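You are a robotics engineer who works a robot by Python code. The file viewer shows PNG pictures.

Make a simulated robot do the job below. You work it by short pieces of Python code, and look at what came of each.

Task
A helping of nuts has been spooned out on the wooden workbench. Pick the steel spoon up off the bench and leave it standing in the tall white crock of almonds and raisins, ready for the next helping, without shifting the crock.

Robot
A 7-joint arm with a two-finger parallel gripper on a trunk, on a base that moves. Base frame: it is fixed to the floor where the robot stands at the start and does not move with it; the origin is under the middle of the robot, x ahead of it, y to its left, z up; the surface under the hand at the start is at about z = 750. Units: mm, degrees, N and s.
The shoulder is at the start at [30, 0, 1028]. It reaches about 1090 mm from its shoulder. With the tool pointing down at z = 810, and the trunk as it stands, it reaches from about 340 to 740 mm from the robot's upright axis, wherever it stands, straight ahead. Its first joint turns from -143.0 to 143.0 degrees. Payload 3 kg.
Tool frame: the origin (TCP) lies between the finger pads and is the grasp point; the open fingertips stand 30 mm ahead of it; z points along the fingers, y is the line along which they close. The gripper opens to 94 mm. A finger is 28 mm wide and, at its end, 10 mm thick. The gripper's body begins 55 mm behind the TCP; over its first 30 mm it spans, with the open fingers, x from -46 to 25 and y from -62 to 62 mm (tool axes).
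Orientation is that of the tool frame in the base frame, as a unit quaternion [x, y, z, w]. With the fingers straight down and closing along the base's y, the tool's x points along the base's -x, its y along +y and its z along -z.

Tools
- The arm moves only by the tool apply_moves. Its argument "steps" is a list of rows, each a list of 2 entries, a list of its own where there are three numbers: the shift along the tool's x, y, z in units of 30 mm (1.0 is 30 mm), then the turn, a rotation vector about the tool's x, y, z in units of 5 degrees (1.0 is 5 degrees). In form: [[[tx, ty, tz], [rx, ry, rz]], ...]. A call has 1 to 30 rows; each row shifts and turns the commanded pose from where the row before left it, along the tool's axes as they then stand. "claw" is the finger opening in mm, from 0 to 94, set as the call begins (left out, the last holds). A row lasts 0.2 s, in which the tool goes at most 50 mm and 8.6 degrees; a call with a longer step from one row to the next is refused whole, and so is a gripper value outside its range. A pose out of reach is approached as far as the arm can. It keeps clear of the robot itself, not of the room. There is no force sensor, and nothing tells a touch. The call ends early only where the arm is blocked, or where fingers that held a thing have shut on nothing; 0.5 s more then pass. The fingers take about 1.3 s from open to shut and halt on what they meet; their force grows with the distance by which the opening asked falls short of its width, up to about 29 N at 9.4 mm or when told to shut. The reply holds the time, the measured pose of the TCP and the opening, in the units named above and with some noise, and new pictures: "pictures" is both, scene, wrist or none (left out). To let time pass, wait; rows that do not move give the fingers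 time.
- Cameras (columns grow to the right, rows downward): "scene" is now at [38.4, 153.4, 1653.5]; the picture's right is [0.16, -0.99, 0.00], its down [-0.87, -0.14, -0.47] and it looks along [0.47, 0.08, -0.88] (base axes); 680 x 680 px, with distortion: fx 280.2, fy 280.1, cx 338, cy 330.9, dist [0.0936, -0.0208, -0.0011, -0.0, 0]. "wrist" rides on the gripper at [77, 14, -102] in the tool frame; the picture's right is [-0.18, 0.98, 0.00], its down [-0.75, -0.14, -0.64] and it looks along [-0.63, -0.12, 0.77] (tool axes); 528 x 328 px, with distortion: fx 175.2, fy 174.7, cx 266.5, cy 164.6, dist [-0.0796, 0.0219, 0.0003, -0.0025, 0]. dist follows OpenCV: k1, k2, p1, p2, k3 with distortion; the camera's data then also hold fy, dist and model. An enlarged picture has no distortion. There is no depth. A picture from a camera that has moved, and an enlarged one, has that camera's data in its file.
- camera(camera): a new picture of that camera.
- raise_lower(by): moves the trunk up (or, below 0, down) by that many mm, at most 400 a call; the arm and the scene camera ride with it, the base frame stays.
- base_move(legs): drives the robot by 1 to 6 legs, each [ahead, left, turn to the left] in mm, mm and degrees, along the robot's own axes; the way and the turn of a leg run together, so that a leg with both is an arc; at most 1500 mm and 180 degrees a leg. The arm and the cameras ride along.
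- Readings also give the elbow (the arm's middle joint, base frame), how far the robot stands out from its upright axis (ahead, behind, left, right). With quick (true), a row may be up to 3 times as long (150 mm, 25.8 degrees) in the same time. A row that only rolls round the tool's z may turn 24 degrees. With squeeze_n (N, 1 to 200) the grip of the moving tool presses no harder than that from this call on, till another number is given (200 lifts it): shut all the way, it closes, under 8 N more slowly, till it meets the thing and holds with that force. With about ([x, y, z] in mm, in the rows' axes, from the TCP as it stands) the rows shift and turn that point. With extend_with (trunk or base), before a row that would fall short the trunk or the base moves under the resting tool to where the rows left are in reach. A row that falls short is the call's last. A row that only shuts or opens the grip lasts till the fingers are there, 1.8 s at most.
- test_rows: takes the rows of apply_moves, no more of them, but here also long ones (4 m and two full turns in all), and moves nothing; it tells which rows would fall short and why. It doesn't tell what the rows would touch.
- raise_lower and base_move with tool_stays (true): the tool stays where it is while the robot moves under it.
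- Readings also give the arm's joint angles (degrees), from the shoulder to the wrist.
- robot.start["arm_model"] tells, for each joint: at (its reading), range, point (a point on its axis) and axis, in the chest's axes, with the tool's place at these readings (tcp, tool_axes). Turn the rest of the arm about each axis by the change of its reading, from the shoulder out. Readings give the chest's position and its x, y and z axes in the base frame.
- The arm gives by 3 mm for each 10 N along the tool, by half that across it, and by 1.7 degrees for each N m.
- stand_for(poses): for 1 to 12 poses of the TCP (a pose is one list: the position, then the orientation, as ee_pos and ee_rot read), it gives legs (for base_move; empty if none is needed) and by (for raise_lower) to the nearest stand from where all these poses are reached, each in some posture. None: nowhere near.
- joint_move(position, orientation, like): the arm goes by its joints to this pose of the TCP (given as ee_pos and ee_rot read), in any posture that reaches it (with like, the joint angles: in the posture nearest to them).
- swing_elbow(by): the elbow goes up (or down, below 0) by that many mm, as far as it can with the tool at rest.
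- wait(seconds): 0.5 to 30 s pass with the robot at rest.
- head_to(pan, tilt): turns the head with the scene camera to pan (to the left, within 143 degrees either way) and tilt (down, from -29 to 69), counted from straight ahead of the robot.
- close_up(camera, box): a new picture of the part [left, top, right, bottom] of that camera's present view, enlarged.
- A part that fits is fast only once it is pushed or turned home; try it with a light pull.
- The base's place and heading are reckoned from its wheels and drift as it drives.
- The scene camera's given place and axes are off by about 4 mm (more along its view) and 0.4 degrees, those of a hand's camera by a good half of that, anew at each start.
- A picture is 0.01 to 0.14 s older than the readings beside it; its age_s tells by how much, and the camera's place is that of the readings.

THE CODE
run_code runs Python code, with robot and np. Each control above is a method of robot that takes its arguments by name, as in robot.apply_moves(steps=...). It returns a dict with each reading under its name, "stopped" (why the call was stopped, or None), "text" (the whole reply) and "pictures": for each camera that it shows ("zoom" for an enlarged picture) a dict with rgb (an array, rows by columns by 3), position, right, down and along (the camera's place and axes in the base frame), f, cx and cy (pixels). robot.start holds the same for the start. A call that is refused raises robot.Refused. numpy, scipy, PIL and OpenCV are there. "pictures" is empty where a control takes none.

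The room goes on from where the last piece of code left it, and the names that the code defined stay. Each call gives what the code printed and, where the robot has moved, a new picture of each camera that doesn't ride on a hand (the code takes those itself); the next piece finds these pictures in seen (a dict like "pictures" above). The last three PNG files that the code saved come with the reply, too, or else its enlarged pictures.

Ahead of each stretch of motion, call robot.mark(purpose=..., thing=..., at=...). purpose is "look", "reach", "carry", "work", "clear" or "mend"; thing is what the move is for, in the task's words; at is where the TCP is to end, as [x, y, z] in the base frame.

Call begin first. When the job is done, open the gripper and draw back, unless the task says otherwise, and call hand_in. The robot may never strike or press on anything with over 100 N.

Request:
begin()

```text
The code runs in /workdir/runs/start0.
clock: 0.0
ee_pos: [542.4, 171.8, 1073.2]
ee_rot: [0.0, 1.0, 0.0, 0.0]
gripper_width: 94.0
joint angles: [-19.1, 12.2, 0.6, 20.6, -1.1, 20.4, 18.9]
elbow: [368.4, 108.4, 1450.0]
trunk travel left (down, up): [-120.0, 270.0]
robot x, y, heading: [-1.3, -1.5, -0.0]
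stands out: [606.0, 298.0, 269.0, 269.0]
chest position: [3.3, 1.5, 1112.4]
chest axes: [[1.0, 0.0, -0.0024], [0.0, 1.0, -0.0017], [0.0024, 0.0017, 1.0]]
head pan, tilt: [9.4, 61.7]
at 0 s; pictures: scene
```

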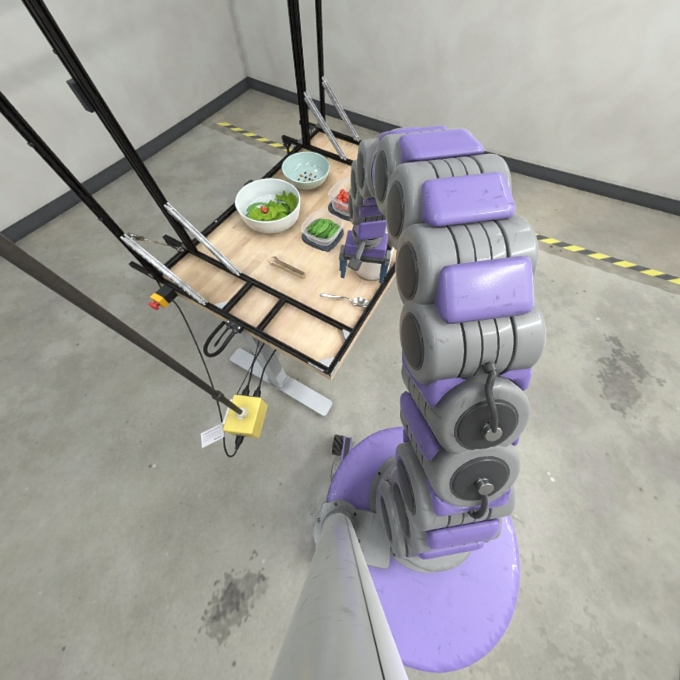

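```python
from PIL import Image
import json
print(robot.start.keys())
print(robot.start['arm_model'])
def save(p,name,scale=1):
    im=Image.fromarray(np.asarray(p['rgb']).astype(np.uint8))
    if scale!=1: im=im.resize((int(im.width*scale),int(im.height*scale)),Image.LANCZOS)
    im.save(name)
r=robot.close_up(camera='scene',box=[220,130,440,350])
z1=r['pictures']['zoom']; print(r['text']); print({k:v for k,v in z1.items() if k!='rgb'}, z1['rgb'].shape)
save(z1,'z1.png')
r=robot.camera(camera='wrist')
w0=r['pictures']['wrist']; print({k:v for k,v in w0.items() if k!='rgb'})
save(w0,'w0.png',2)
r=robot.close_up(camera='scene',box=[300,230,410,340])
z2=r['pictures']['zoom']; save(z2,'z2.png')
```

```text
dict_keys(['stopped', 'text', 'clock', 'ee_pos', 'ee_rot', 'gripper_width', 'joint angles', 'elbow', 'trunk travel left (down, up)', 'robot x, y, heading', 'stands out', 'chest position', 'chest axes', 'head pan, tilt', 'pictures', 'arm_model'])
{'at': [-19.07, 12.15, 0.62, 20.57, -1.13, 20.4, 18.87], 'range': [[-141.0, 141.0], [-24.0, 37.0], [-36.0, 36.0], [-17.0, 37.0], [-164.0, 164.0], [-39.0, 39.0], [-172.0, 172.0]], 'point': [[27.6, -1.7, -84.1], [67.1, 11.8, 129.8], [143.7, 37.4, 239.7], [364.0, 108.5, 337.2], [420.7, 127.9, 304.6], [536.3, 167.6, 160.2], [536.5, 167.7, 100.2]], 'axis': [[0.0024, 0.0017, -1.0], [-0.9801, 2.8354, 0.0023], [1.5232, 0.5275, -1.184], [-1.2579, 3.7964, 0.0731], [0.8308, 0.2845, -0.4784], [-0.9704, 2.8387, 0.0028], [0.0035, 0.0022, -1.0]], 'slides': [False, False, False, False, False, False, False], 'tcp': [537.0, 168.0, -34.8], 'tool_axes': [[-1.0, 0.0, -0.0035], [0.0, 1.0, 0.0022], [0.0035, 0.0022, -1.0]]}
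3.13 times; it has an f, cx and cy of its own
{'position': array([  38.4,  153.4, 1653.5]), 'right': array([ 0.1636, -0.9865,  0.0012]), 'down': array([-0.8694, -0.1447, -0.4725]), 'along': array([ 0.4663,  0.0762, -0.8813]), 'f': 878.4, 'cx': 364.0, 'cy': 612.2, 'age_s': 0.041} (680, 680, 3)
{'position': array([ 465.9,  185.6, 1176.2]), 'right': array([ 0.1843,  0.9829, -0.0019]), 'down': array([ 0.7538, -0.1402,  0.6419]), 'along': array([ 0.6306, -0.1197, -0.7668]), 'f': 175.2, 'cx': 266.5, 'cy': 164.6, 'fy': 174.7, 'dist': array([-0.0796,  0.0219,  0.0003, -0.0025,  0.    ]), 'model': 'radial', 'age_s': 0.045}
at 0 s; pictures: z1.png, w0.png, z2.png
```

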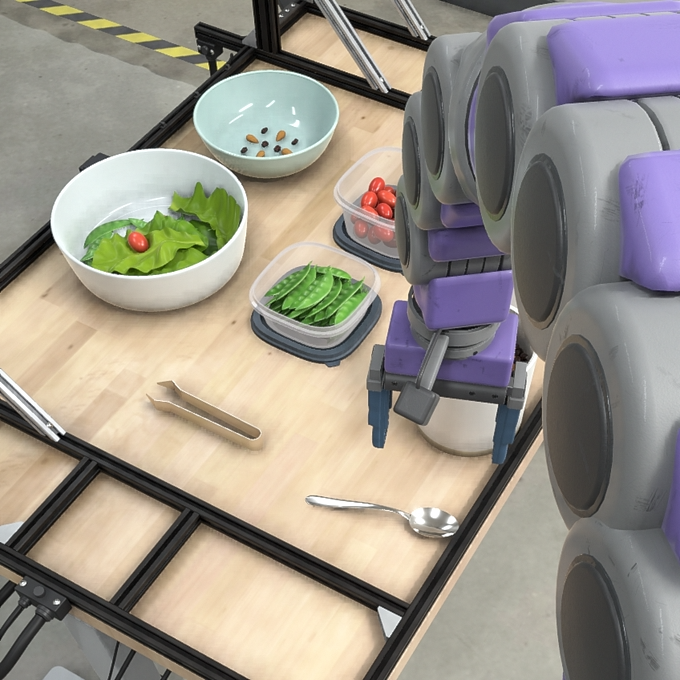

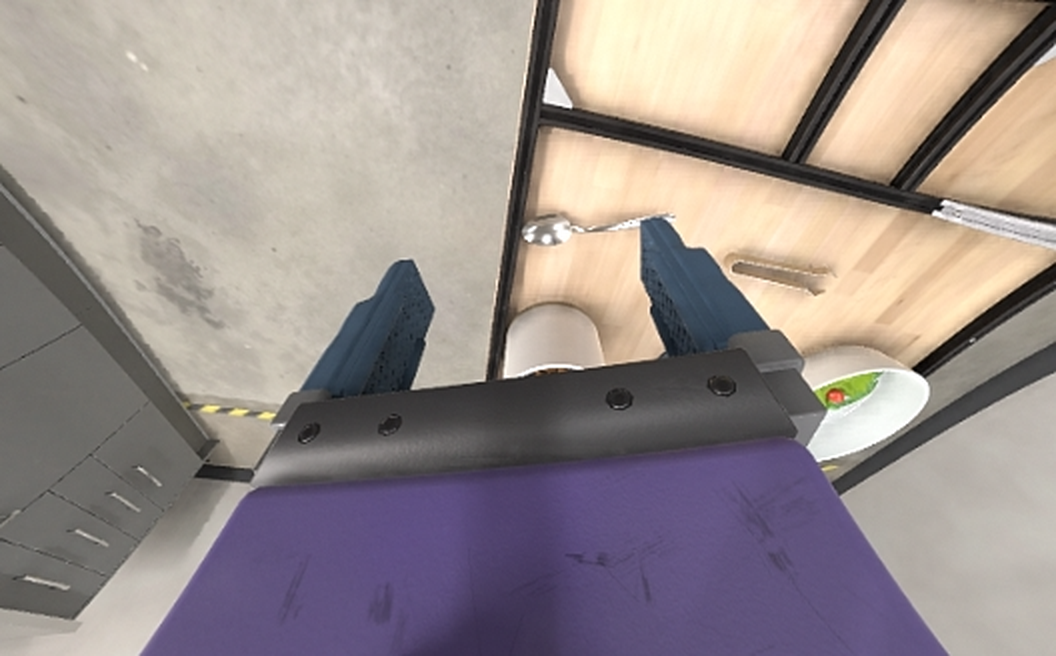

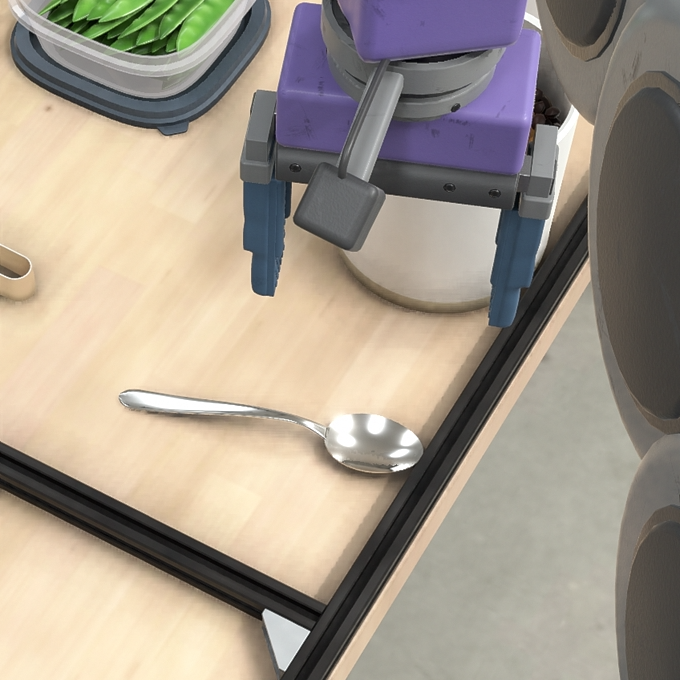

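```python
import cv2
from scipy.spatial.transform import Rotation as R
def ray(p,u,v):
    f=p['f']; fy=p.get('fy',f)
    if 'dist' in p:
        K=np.array([[f,0,p['cx']],[0,fy,p['cy']],[0,0,1]])
        xy=cv2.undistortPointsIter(np.array([[[u,v]]],float),K,np.array(p['dist'],float),None,None,(3,100,1e-9))[0,0]
    else: xy=((u-p['cx'])/f,(v-p['cy'])/fy)
    d=np.array(p['right'])*xy[0]+np.array(p['down'])*xy[1]+np.array(p['along'])
    return np.array(p['position'],float),d/np.linalg.norm(d)
def onz(p,u,v,z):
    o,d=ray(p,u,v); return o+d*(z-o[2])/d[2]
def proj(p,P):
    P=np.atleast_2d(P).astype(float)-np.array(p['position'])
    c=np.stack([P@np.array(p['right']),P@np.array(p['down']),P@np.array(p['along'])],1)
    f=p['f']; fy=p.get('fy',f)
    K=np.array([[f,0,p['cx']],[0,fy,p['cy']],[0,0,1]])
    return cv2.projectPoints(c,np.zeros(3),np.zeros(3),K,np.array(p.get('dist',np.zeros(5)),float))[0][:,0]
def tri(*obs):
    A=np.zeros((3,3));b=np.zeros(3);rs=[]
    for p,u,v in obs:
        o,d=ray(p,u,v);M=np.eye(3)-np.outer(d,d);A+=M;b+=M@o;rs.append((o,M))
    X=np.linalg.solve(A,b)
    return X,[round(float(np.linalg.norm(M@(X-o))),2) for o,M in rs]
np.set_printoptions(precision=2,suppress=True)
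s0=robot.camera(camera='scene')['pictures']['scene']
wz1=robot.close_up(camera='wrist',box=[240,70,360,200])['pictures']['zoom']; save(wz1,'wz1.png',1.5); print(wz1['rgb'].shape,wz1['f'])
wz2=robot.close_up(camera='wrist',box=[255,85,345,141])['pictures']['zoom']; save(wz2,'wz2.png',2); print(wz2['rgb'].shape,wz2['f'])
z3=robot.close_up(camera='scene',box=[312,268,376,332])['pictures']['zoom']; save(z3,'z3.png',1.5); print(z3['rgb'].shape,z3['f'])
```

```text
(328, 528, 3) 423.4
(328, 528, 3) 976.7
(680, 680, 3) 2982.9
at 0 s; pictures: wz1.png, wz2.png, z3.png
```

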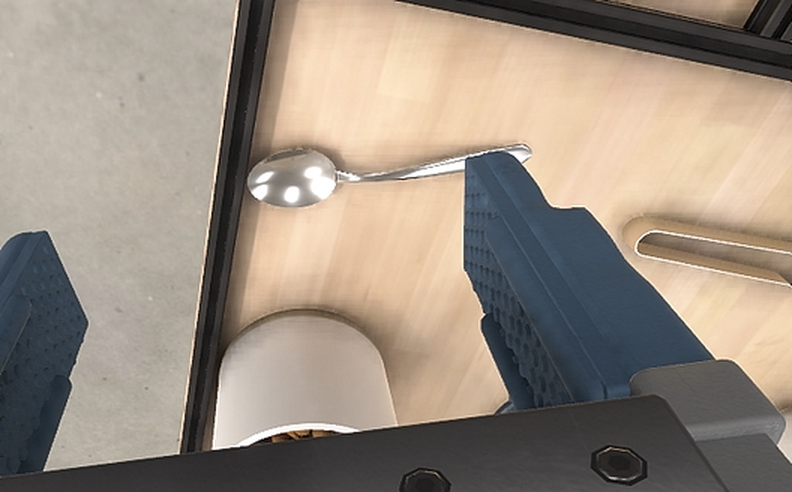

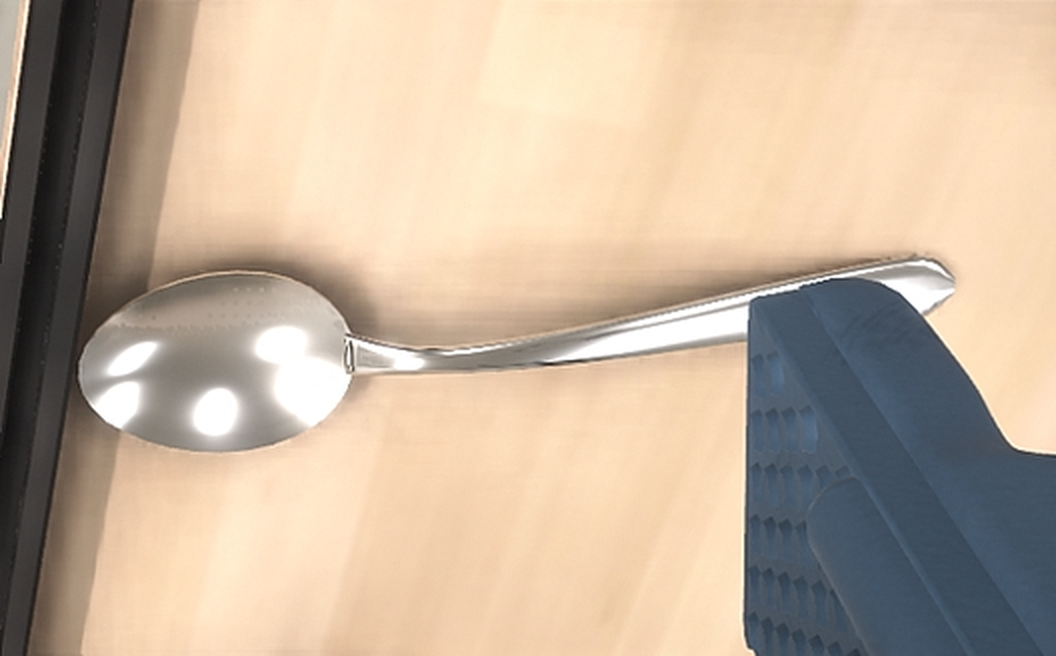

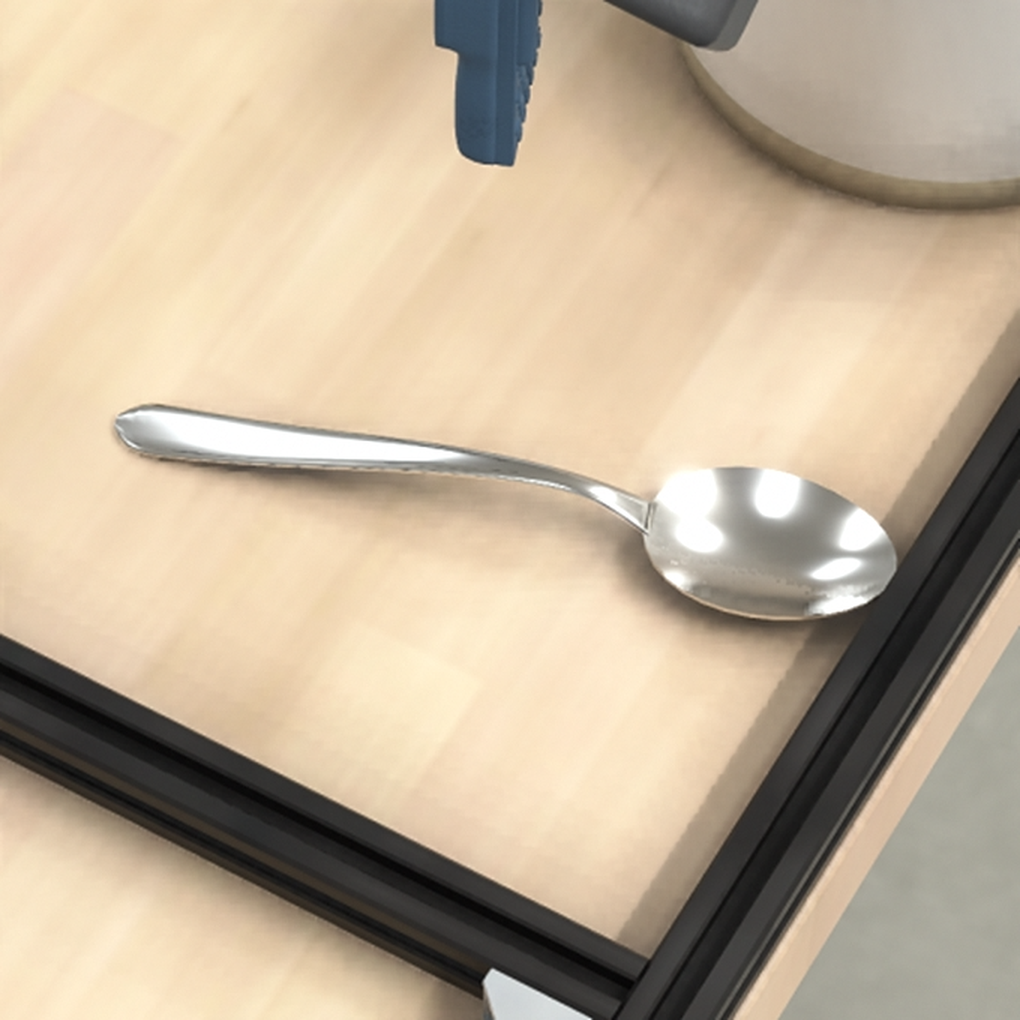

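```python
def S(p,u,v,s): return (p,(u+.5)/s-.5,(v+.5)/s-.5)
for n,a,b in [('tip',(897,562),(79,370)),('neck',(649,519),(351,353)),('end',(114,424),(955,283))]:
    print(n,tri(S(z3,*a,1.5),S(wz2,*b,2)), onz(*S(z3,*a,1.5),755), onz(*S(wz2,*b,2),755))
# tongs
print('tongs',tri(S(z1,262,433,1),S(wz1,636,243,1.5)))
# rail corner
print('gusset',tri(S(z2,265,609,1),S(w0,573,108,2)))
# crock foot
pts=[onz(*S(z2,u,v,1),750) for u,v in [(343,258),(360,282),(390,301),(430,312),(470,311),(487,307)]]
print(np.array(pts))
pts2=[onz(*S(wz1,u,v,1.5),750) for u,v in [(228,345),(250,322),(280,311),(305,309),(340,316),(365,333)]]
print(np.array(pts2))
def circ(P):
    P=np.array(P)[:,:2];A=np.c_[2*P,np.ones(len(P))];s=np.linalg.lstsq(A,(P**2).sum(1),rcond=None)[0]
    return s[:2],np.sqrt(s[2]+s[0]**2+s[1]**2)
print(circ(pts),circ(pts2))
z4=robot.close_up(camera='scene',box=[340,220,410,290])['pictures']['zoom']; save(z4,'z4.png',1.5)
wz3=robot.close_up(camera='wrist',box=[235,142,325,198])['pictures']['zoom']; save(wz3,'wz3.png',2)
```

```text
tip (array([646.45, 136.9 , 761.45]), [0.5, 0.5]) [651.11 136.32 755.  ] [649.02 136.61 755.  ]
neck (array([661.72, 197.86, 743.15]), [0.38, 0.38]) [653.64 196.9  755.  ] [656.33 197.89 755.  ]
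end (array([669.13, 333.46, 743.3 ]), [1.45, 1.45]) [659.85 329.97 755.  ] [664.65 330.72 755.  ]
tongs (array([732.18, 398.05, 781.62]), [0.02, 0.02])
gusset (array([521.06, 215.48, 761.56]), [0.76, 0.76])
[[797.73 205.73 750.  ]
 [779.58 191.98 750.  ]
 [767.19 170.59 750.  ]
 [762.52 143.79 750.  ]
 [767.62 118.17 750.  ]
 [772.71 107.56 750.  ]]
[[793.36  89.39 750.  ]
 [772.82 112.88 750.  ]
 [766.34 139.37 750.  ]
 [768.11 159.85 750.  ]
 [780.39 187.26 750.  ]
 [801.87 206.03 750.  ]]
(array([832.7, 144.9]), np.float64(70.45226410828337)) (array([836.29, 144.61]), np.float64(70.27215083275685))
at 0 s; pictures: z4.png, wz3.png
```

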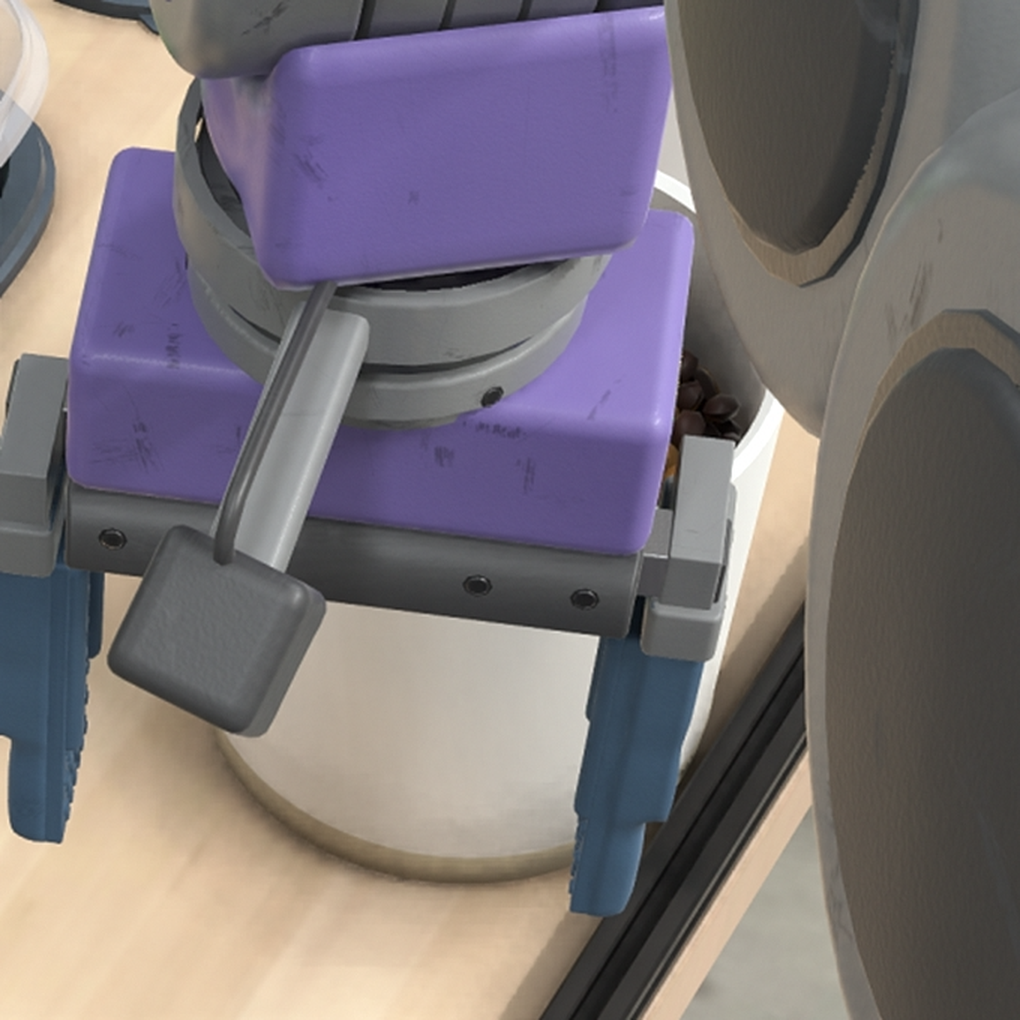

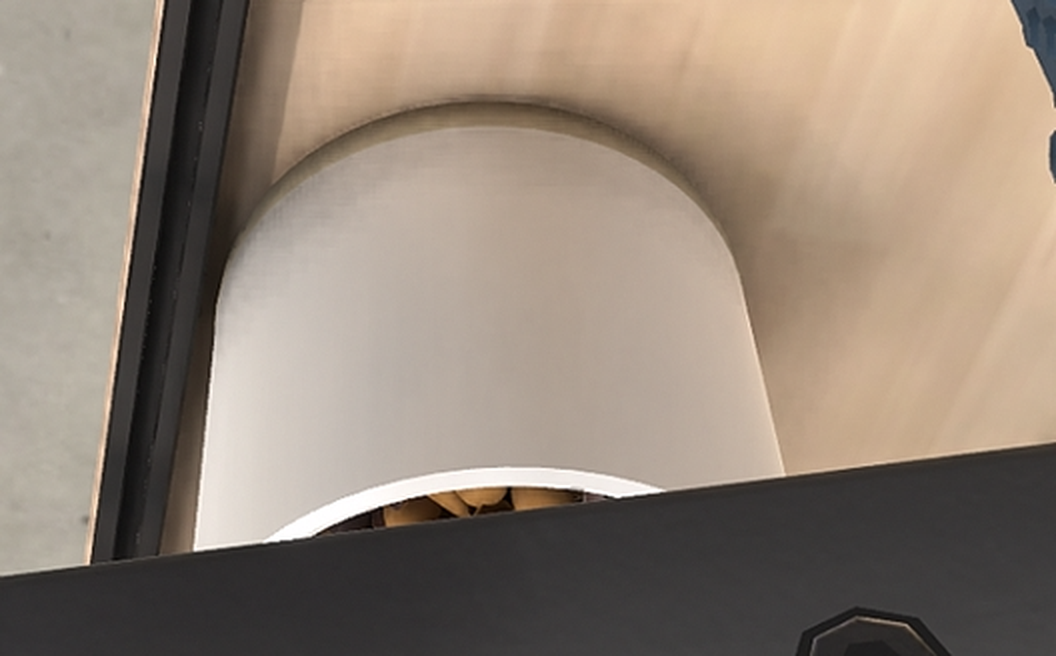

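```python
rimw=[(268,540),(330,504),(400,479),(460,469),(510,467),(570,471),(620,480),(660,491)]
rims=[(657,170),(690,188),(783,410),(760,452),(735,480)]
for z in (860,880,890,900,910,920,930):
    a=[onz(*S(wz3,u,v,2),z) for u,v in rimw]; b=[onz(*S(z4,u,v,1.5),z) for u,v in rims]
    print(z,circ(a),circ(b),circ(a+b))
for n,(u,v,z) in dict(corner=(330,376,760),foot1=(332,404,30),foot2=(324,415,30),foot3=(232,358,30),edge=(392,275,760),edge2=(150,275,760),box=(245,415,750),post=(190,245,770),brace=(240,274,770),brace2=(205,303,770),peas=(322,240,750),tong1=(304,277,750),tong2=(269,260,750),basefront=(400,428,200)).items():
    print(n,onz(s0,u,v,z))
z5=robot.close_up(camera='scene',box=[0,100,400,500])['pictures']['zoom']; save(z5,'z5.png',1.5)
```

```text
860 (array([862.81, 143.16]), np.float64(74.88141645272592)) (array([855.98, 145.86]), np.float64(75.38536675991477)) (array([858.5 , 141.44]), np.float64(71.39578339048967))
880 (array([837.71, 145.84]), np.float64(70.14508397628464)) (array([835.38, 146.05]), np.float64(73.48529450384562)) (array([837.61, 143.29]), np.float64(70.63034397211646))
890 (array([825.16, 147.19]), np.float64(67.7769177380598)) (array([825.07, 146.15]), np.float64(72.53525837580688)) (array([827.16, 144.2 ]), np.float64(70.25216160625045))
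900 (array([812.6 , 148.53]), np.float64(65.40875149983874)) (array([814.77, 146.24]), np.float64(71.58522224776802)) (array([816.7 , 145.09]), np.float64(69.87670859079343))
910 (array([800.05, 149.87]), np.float64(63.04058526160259)) (array([804.46, 146.34]), np.float64(70.6351861197082)) (array([806.24, 145.97]), np.float64(69.5037754933517))
920 (array([787.5 , 151.21]), np.float64(60.672419023370445)) (array([794.16, 146.43]), np.float64(69.68514999167382)) (array([795.76, 146.84]), np.float64(69.13316800129789))
930 (array([774.95, 152.55]), np.float64(58.30425278512351)) (array([783.86, 146.53]), np.float64(68.73511386364395)) (array([785.28, 147.69]), np.float64(68.76471213653245))
corner [338.88 229.05 760.  ]
foot1 [421.87 249.85  30.  ]
foot2 [354.56 283.61  30.  ]
foot3 [602.48 907.72  30.  ]
edge [798.3   58.25 760.  ]
edge2 [633.59 990.11 760.  ]
box [176.37 467.87 750.  ]
post [801.86 897.61 770.  ]
brace [693.62 653.   770.  ]
brace2 [540.33 733.94 770.  ]
peas [949.98 374.31 750.  ]
tong1 [738.51 408.09 750.  ]
tong2 [800.43 570.6  750.  ]
basefront [ 323.68 -109.44  200.  ]
at 0 s; pictures: z5.png
```

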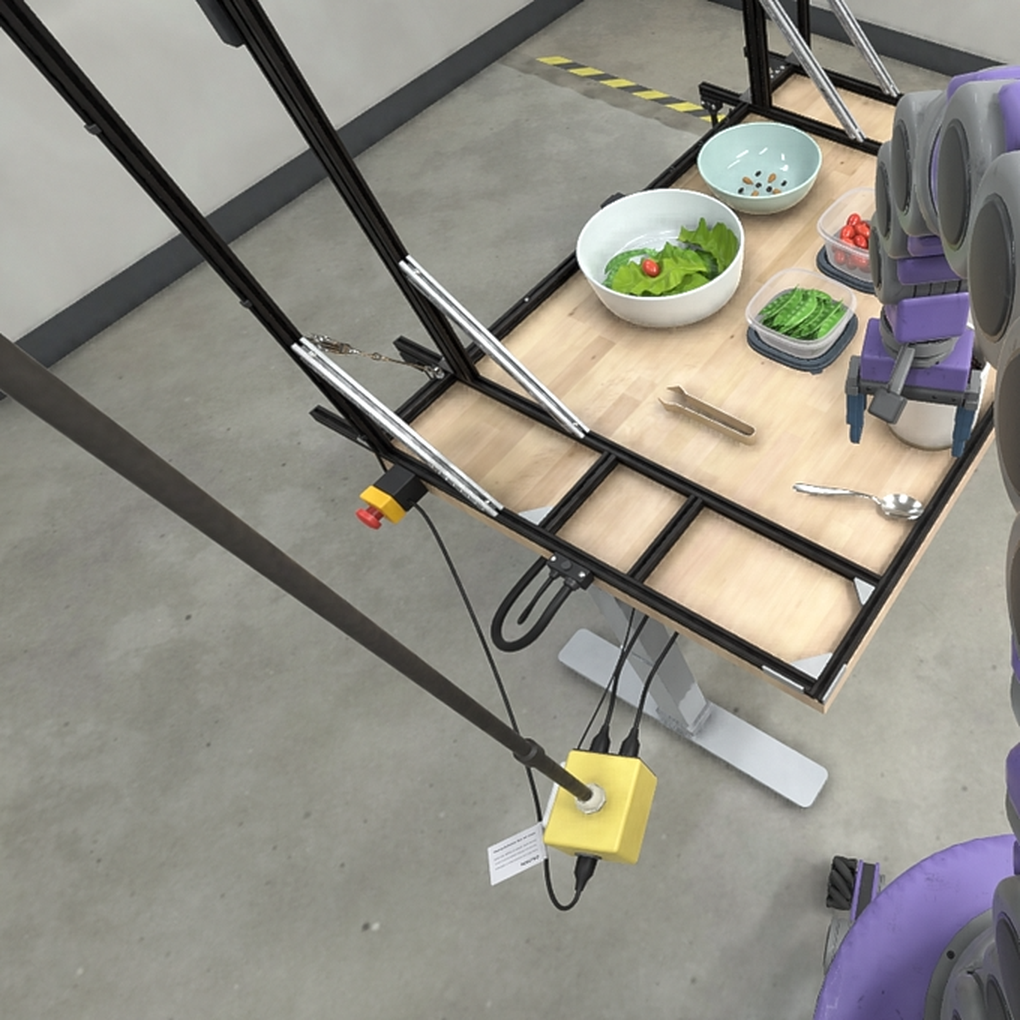

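```python
C=np.array([835.,145.])
def oncyl(p,u,v,c,r):
    o,d=ray(p,u,v);a=d[:2]@d[:2];b=2*d[:2]@(o[:2]-c);cc=(o[:2]-c)@(o[:2]-c)-r*r
    t=(-b+np.sqrt(b*b-4*a*cc))/2/a;return o+t*d
for uv in [(688,352),(712,380),(735,400)]: print(oncyl(*S(z4,*uv,1.5),C,67))
def Rtool(head,tilt):
    # head: heading (deg) of the spoon's bowl; tilt: lean of the fingers toward that heading; tool x points away from the bowl
    s=np.array([np.cos(np.radians(head)),np.sin(np.radians(head)),0]);dn=np.array([0,0,-1.])
    z=np.cos(np.radians(tilt))*dn+np.sin(np.radians(tilt))*s
    x=-(np.cos(np.radians(tilt))*s-np.sin(np.radians(tilt))*dn)
    return R.from_matrix(np.c_[x,np.cross(z,x),z])
def rows_for(poses,p0,R0):
    out=[]
    for p,Rr in poses:
        out.append([(R0.inv().apply(np.array(p)-p0)/30).tolist(),(np.degrees((R0.inv()*Rr).as_rotvec())/5).tolist()])
        p0,R0=np.array(p,float),Rr
    return out
P0=np.array(robot.start['ee_pos']);R0=R.from_quat(robot.start['ee_rot'])
g=([659,298,783],Rtool(-93,25))
for head in (-93,-120,-140,-160):
  for tilt in (-50,-65):
    Rf=Rtool(head,tilt); s=np.array([np.cos(np.radians(head)),np.sin(np.radians(head)),0])
    tipf=np.r_[C,0]-30*s
    pf=lambda z: tipf+[0,0,z]-Rf.apply([0,0,25])
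    r=robot.test_rows(steps=rows_for([g,([659,298,860],g[1]),(pf(1060),Rf),(pf(920),Rf)],P0,R0))
    print(head,tilt,r['text'])
```

```text
[881.09  96.37 837.48]
[872.06  89.18 837.39]
[860.41  83.01 842.74]
-93 -50 would fall short: row 1, 2, 3, 4 (row 1: joint 2 at its end (1 is at the shoulder); short by 33.0 mm and 9.0 degrees; no clear posture reaches the last pose from here; it does with the base 100.0 mm ahead and 0.0 to the left; it does with the tool turned by [20.0, -15.0, -16.0] degrees about the base axes; with extend_with the robot looks for a place from which the rows are in reach)
-93 -65 would fall short: row 1, 2, 3, 4 (row 1: joint 2 at its end (1 is at the shoulder); short by 33.0 mm and 9.0 degrees; no clear posture reaches the last pose from here; it does with the base 100.0 mm ahead and 0.0 to the left; it does with the tool turned by [-1.0, -13.0, -27.0] degrees about the base axes; with extend_with the robot looks for a place from which the rows are in reach)
-120 -50 would fall short: row 1, 2, 3 (row 1: joint 2 at its end (1 is at the shoulder); short by 33.0 mm and 9.0 degrees; another posture of the arm reaches the last pose; with extend_with the robot looks for a place from which the rows are in reach)
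-120 -65 would fall short: row 1, 2 (row 1: joint 2 at its end (1 is at the shoulder); short by 33.0 mm and 9.0 degrees; another posture of the arm reaches the last pose; with extend_with the robot looks for a place from which the rows are in reach)
-140 -50 would fall short: row 1, 2, 3 (row 1: joint 2 at its end (1 is at the shoulder); short by 33.0 mm and 9.0 degrees; another posture of the arm reaches the last pose; with extend_with the robot looks for a place from which the rows are in reach)
-140 -65 would fall short: row 1, 2 (row 1: joint 2 at its end (1 is at the shoulder); short by 33.0 mm and 9.0 degrees; another posture of the arm reaches the last pose; with extend_with the robot looks for a place from which the rows are in reach)
-160 -50 would fall short: row 1, 2, 3 (row 1: joint 2 at its end (1 is at the shoulder); short by 33.0 mm and 9.0 degrees; another posture of the arm reaches the last pose; with extend_with the robot looks for a place from which the rows are in reach)
-160 -65 would fall short: row 1, 2 (row 1: joint 2 at its end (1 is at the shoulder); short by 33.0 mm and 9.0 degrees; another posture of the arm reaches the last pose; with extend_with the robot looks for a place from which the rows are in reach)
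at 0 s; pictures: scene
```

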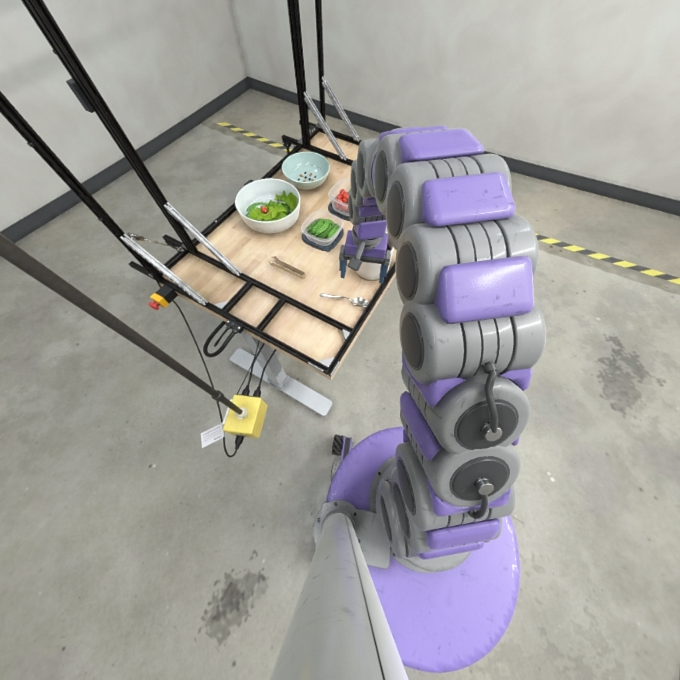

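```python
def pose(p,Rr): return list(map(float,p))+Rr.as_quat().tolist()
for head in (-93,-110,-125,-140):
  for tilt in (-45,-60):
    Rf=Rtool(head,tilt); s=np.array([np.cos(np.radians(head)),np.sin(np.radians(head)),0])
    tipf=np.r_[C,0]-30*s
    pf=lambda z: tipf+[0,0,z]-Rf.apply([0,0,25])
    r=robot.stand_for(poses=[pose(*g),pose(pf(1060),Rf),pose(pf(915),Rf)])
    print(head,tilt,r['text'])
for uv,z in [((333,436),100),((333,455),100),((349,436),100),((332,404),20),((324,415),20),((332,378),750),((335,512),500)]: print(uv,onz(s0,*uv,z))
z6=robot.close_up(camera='scene',box=[280,340,480,540])['pictures']['zoom']; save(z6,'z6.png',1.2)
wz4=robot.close_up(camera='wrist',box=[130,90,410,215])['pictures']['zoom']; save(wz4,'wz4.png',2)
z7=robot.close_up(camera='scene',box=[330,235,395,300])['pictures']['zoom']; save(z7,'z7.png',1.2)
```

```text
-93 -45 legs: [[150.0, 0.0, 0.0]]
by: 0.0
-93 -60 legs: [[150.0, 0.0, 0.0]]
by: 0.0
-110 -45 legs: [[75.0, 0.0, 0.0]]
by: 0.0
-110 -60 legs: [[75.0, 0.0, 0.0]]
by: 0.0
-125 -45 legs: [[75.0, 0.0, 0.0]]
by: 0.0
-125 -60 legs: [[75.0, 0.0, 0.0]]
by: 0.0
-140 -45 legs: [[75.0, 0.0, 0.0]]
by: 0.0
-140 -60 legs: [[0.0, 75.0, 0.0]]
by: 0.0
(333, 436) [245.47 212.08 100.  ]
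(333, 455) [158.64 196.83 100.  ]
(349, 436) [259.1  130.23 100.  ]
(332, 404) [424.23 250.44  20.  ]
(324, 415) [356.51 284.41  20.  ]
(332, 378) [336.48 222.06 750.  ]
(335, 512) [-40.31 149.22 500.  ]
at 0 s; pictures: scene, z6.png, wz4.png, z7.png
```

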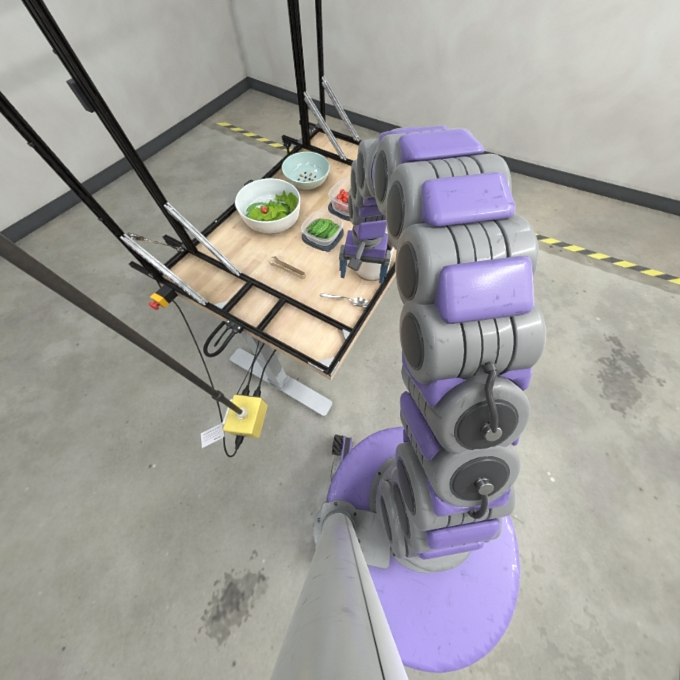

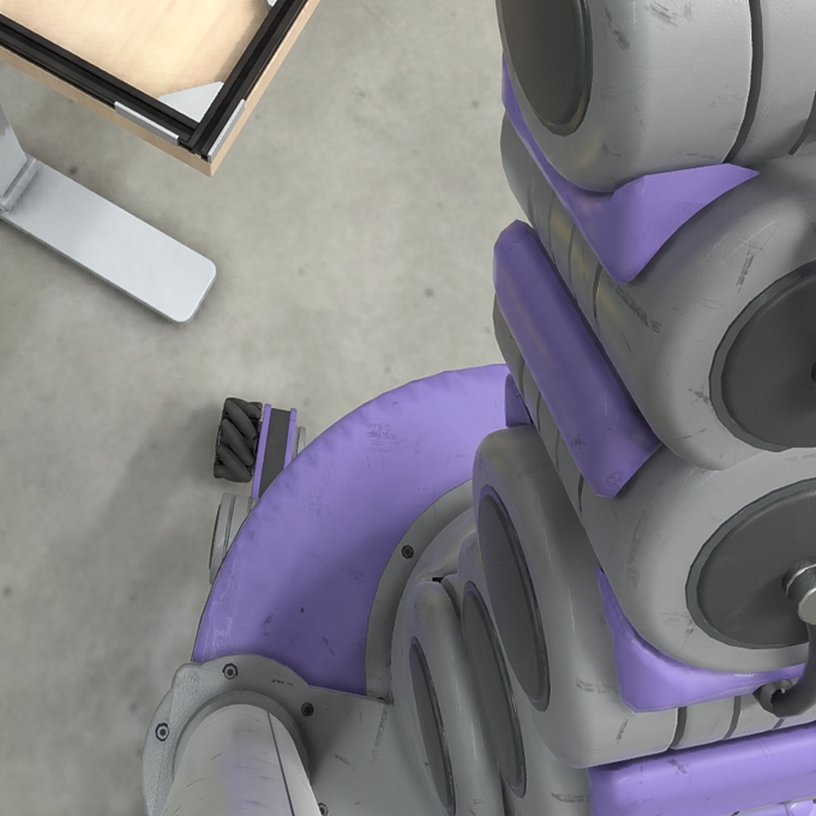

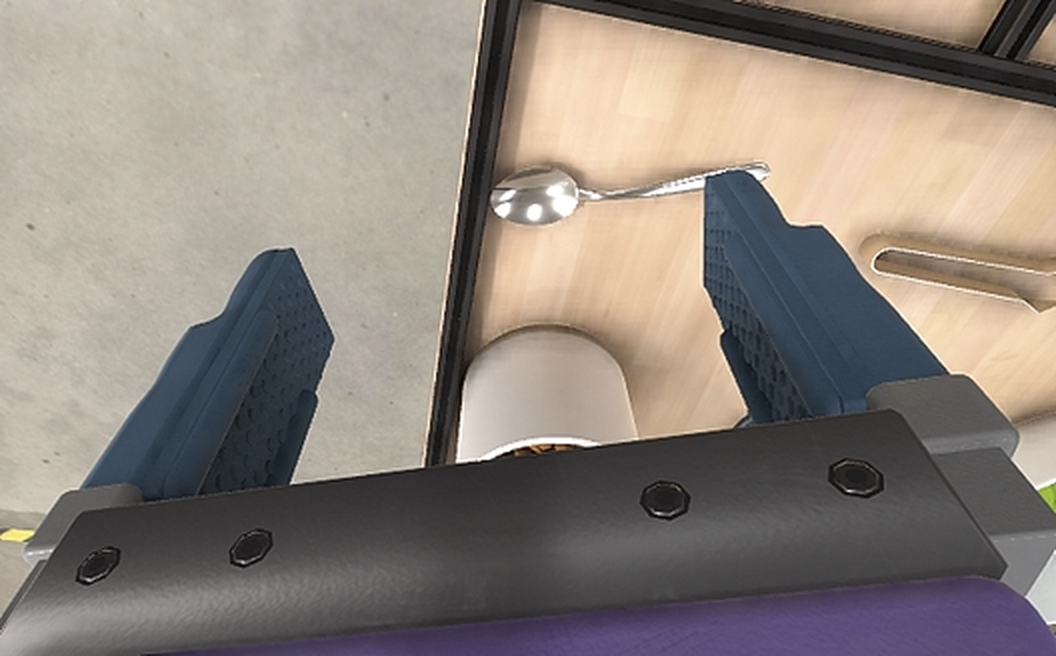

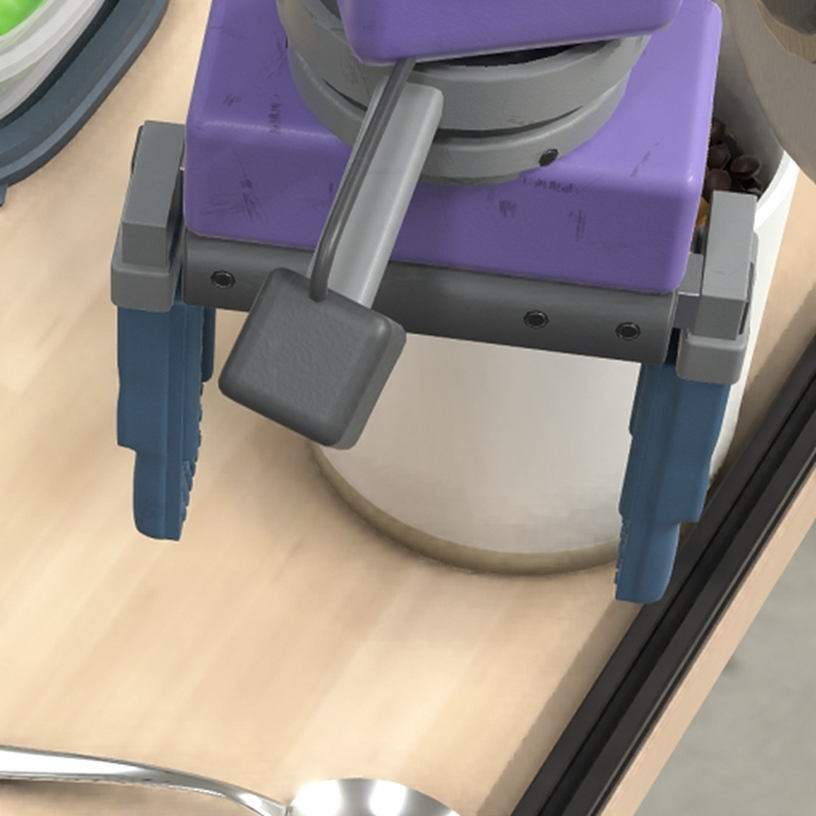

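```python
from scipy.optimize import least_squares
am=robot.start['arm_model']
q0=np.array(am['at']);rng=np.array(am['range']);PT=np.array(am['point']);AX=np.array(am['axis'])
def fk(q):
    Rm=R.identity();t=np.zeros(3);pts=[]
    for i in range(7):
        pts.append(Rm.apply(PT[i])+t)
        Ri=R.from_rotvec(AX[i]*np.radians(q[i]-q0[i]))
        t=t+Rm.apply(PT[i]-Ri.apply(PT[i]));Rm=Rm*Ri
    return Rm.apply(am['tcp'])+t,Rm*R.from_matrix(np.array(am['tool_axes']).T),np.array(pts)
def ik(p,Rr,qi,chest):
    def f(q):
        a,b,_=fk(q);return np.r_[a+chest-p,np.degrees((b*Rr.inv()).as_rotvec())*5,0.01*(q-qi)*np.linalg.norm(AX,axis=1)]
    s=least_squares(f,np.clip(qi,rng[:,0]+.01,rng[:,1]-.01),bounds=(rng[:,0],rng[:,1]));return s.x,np.linalg.norm(s.fun[:6])
for base in [(150,-20),(190,-30)]:
  chest=np.array([base[0]+3,base[1]+1,1112.])
  for head in (-93,-115):
    print(base,head)
    Rf=Rtool(head,-58); s=np.array([np.cos(np.radians(head)),np.sin(np.radians(head)),0]);tipf=np.r_[C,0]-30*s
    pf=lambda z: tipf+[0,0,z]-Rf.apply([0,0,25])
    q=q0.copy()
    for p,Rr in [([659,320,900],g[1]),g,([690,270,950],Rtool(-95,0)),(pf(1060),Rf),(pf(915),Rf)]:
        q,e=ik(np.array(p,float),Rr,q,chest);print('  ',np.round(p),q,round(e,1),np.round(fk(q)[2][3]+chest))
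```

```text
(150, -20) -93
   [659 320 900] [-43.56  26.33   0.34   5.3  -17.38  32.71 136.2 ] 0.0 [ 481.  261. 1184.]
   [659 298 783] [-39.95  31.95  -1.17   1.31 -17.54  31.69 135.92] 18.1 [ 466.  229. 1079.]
   [690 270 950] [-67.57  31.37  25.78  -7.36   3.55  39.   112.68] 0.0 [ 453.  194. 1095.]
   [ 835.  154. 1073.] [-21.19  26.51  17.81  -0.13  52.88  34.97  91.51] 0.0 [ 573.   -4. 1172.]
   [835. 154. 928.] [-1.23 29.77  3.84  2.92 57.64 28.6  78.95] 11.9 [ 575.  -42. 1118.]
(150, -20) -115
   [659 320 900] [-43.56  26.33   0.34   5.3  -17.38  32.71 136.2 ] 0.0 [ 481.  261. 1184.]
   [659 298 783] [-39.95  31.95  -1.17   1.31 -17.54  31.69 135.92] 18.1 [ 466.  229. 1079.]
   [690 270 950] [-67.57  31.37  25.78  -7.36   3.55  39.   112.68] 0.0 [ 453.  194. 1095.]
   [ 839.  153. 1073.] [-45.42  27.28  32.9   -2.97  50.5   31.91 104.38] 0.0 [ 520.   42. 1147.]
   [839. 153. 928.] [-35.34  32.26  25.55  -0.17  63.28  26.81  91.87] 0.0 [ 520.   14. 1082.]
(190, -30) -93
   [659 320 900] [-46.22  24.02   0.03   9.99 -16.04  29.23 142.58] 0.0 [ 509.  269. 1229.]
   [659 298 783] [-43.16  32.2   -1.1    1.35 -16.65  32.34 139.08] 0.6 [ 490.  233. 1074.]
   [690 270 950] [-81.48  31.65  32.85  -7.24   5.    39.   113.11] 0.0 [ 453.  193. 1095.]
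   [ 835.  154. 1073.] [-40.34  26.13  30.17  -1.23  49.27  37.07  89.52] 0.0 [ 576.   24. 1165.]
   [835. 154. 928.] [-27.46  30.99  20.96   1.21  58.52  32.03  77.85] 0.0 [ 582.   -6. 1099.]
(190, -30) -115
   [659 320 900] [-46.22  24.02   0.03   9.99 -16.04  29.23 142.58] 0.0 [ 509.  269. 1229.]
   [659 298 783] [-43.16  32.2   -1.1    1.35 -16.65  32.34 139.08] 0.6 [ 490.  233. 1074.]
   [690 270 950] [-81.48  31.65  32.85  -7.24   5.    39.   113.11] 0.0 [ 453.  193. 1095.]
   [ 839.  153. 1073.] [-51.2   31.46  36.    -7.01  63.1   32.98 115.97] 0.0 [ 528.   23. 1099.]
   [839. 153. 928.] [-45.27  36.46  30.31  -4.17  73.21  27.54 102.71] 0.0 [ 515.   -2. 1041.]
at 0 s; pictures: none, as the robot has not moved
```

```python
robot.mark(purpose='reach',thing='steel spoon',at=[712,152,1073])
r=robot.base_move(legs=[[170,-20,0]]); print(r['text']); st=r
s1=r['pictures']['scene']
w1=robot.camera(camera='wrist')['pictures']['wrist']; save(w1,'w1.png',2)
print(w1['position'],s1['position'])
```

```text
clock: 1.6
ee_pos: [704.3, 153.1, 1073.8]
ee_rot: [-0.001, 1.0, -0.001, -0.001]
gripper_width: 94.0
joint angles: [-19.1, 12.2, 0.6, 20.5, -1.1, 20.5, 19.0]
elbow: [530.3, 93.6, 1447.9]
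trunk travel left (down, up): [-120.0, 270.0]
robot x, y, heading: [163.7, -18.9, 0.1]
stands out: [606.0, 294.0, 270.0, 270.0]
chest position: [164.2, -17.5, 1111.8]
chest axes: [[1.0, 0.0018, -0.0028], [-0.0018, 1.0, -0.0016], [0.0028, 0.0016, 1.0]]
head pan, tilt: [9.4, 61.7]
[ 628.6  167.5 1175.5] [ 201.1  133.6 1653.5]
at 2 s; pictures: scene, w1.png
```

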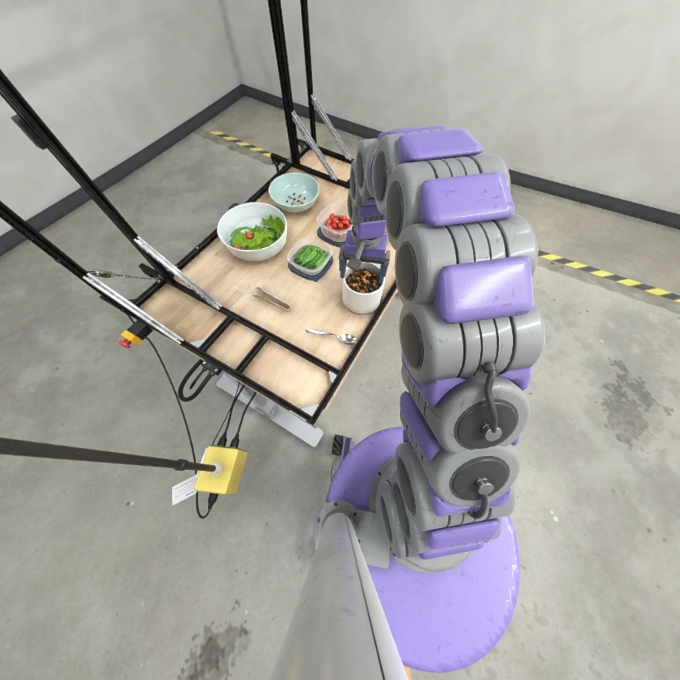

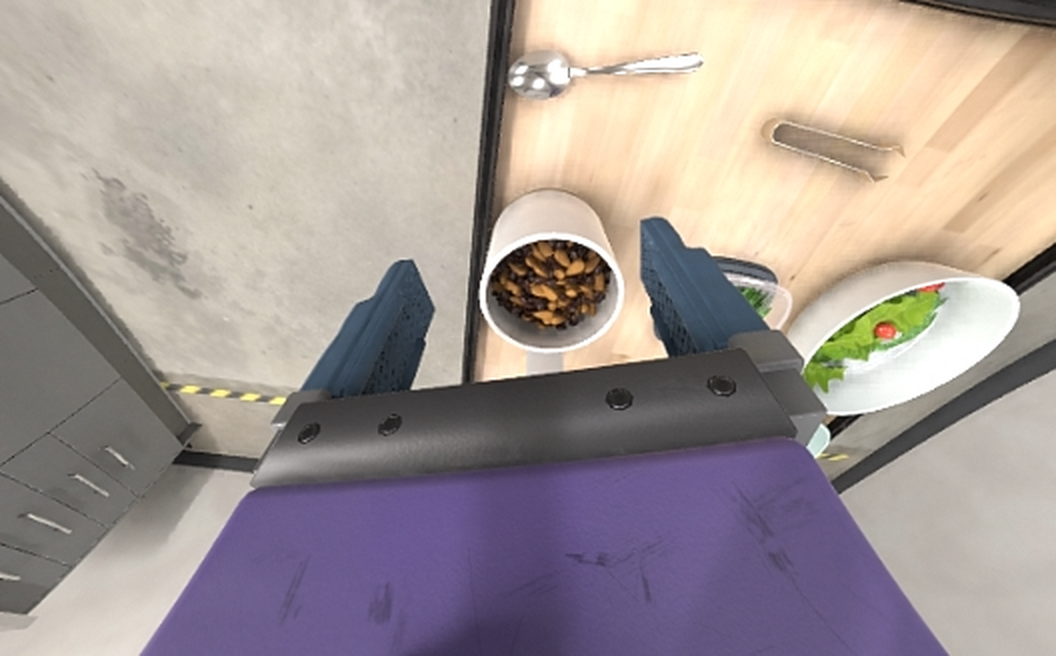

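```python
a1=robot.close_up(camera='scene',box=[298,300,364,366])['pictures']['zoom']; save(a1,'a1.png',1.5)
a2=robot.close_up(camera='wrist',box=[248,5,358,70])['pictures']['zoom']; save(a2,'a2.png',2)
a3=robot.close_up(camera='wrist',box=[225,88,330,192])['pictures']['zoom']; save(a3,'a3.png',2.5)
```

```text
at 2 s; pictures: a1.png, a2.png, a3.png
```

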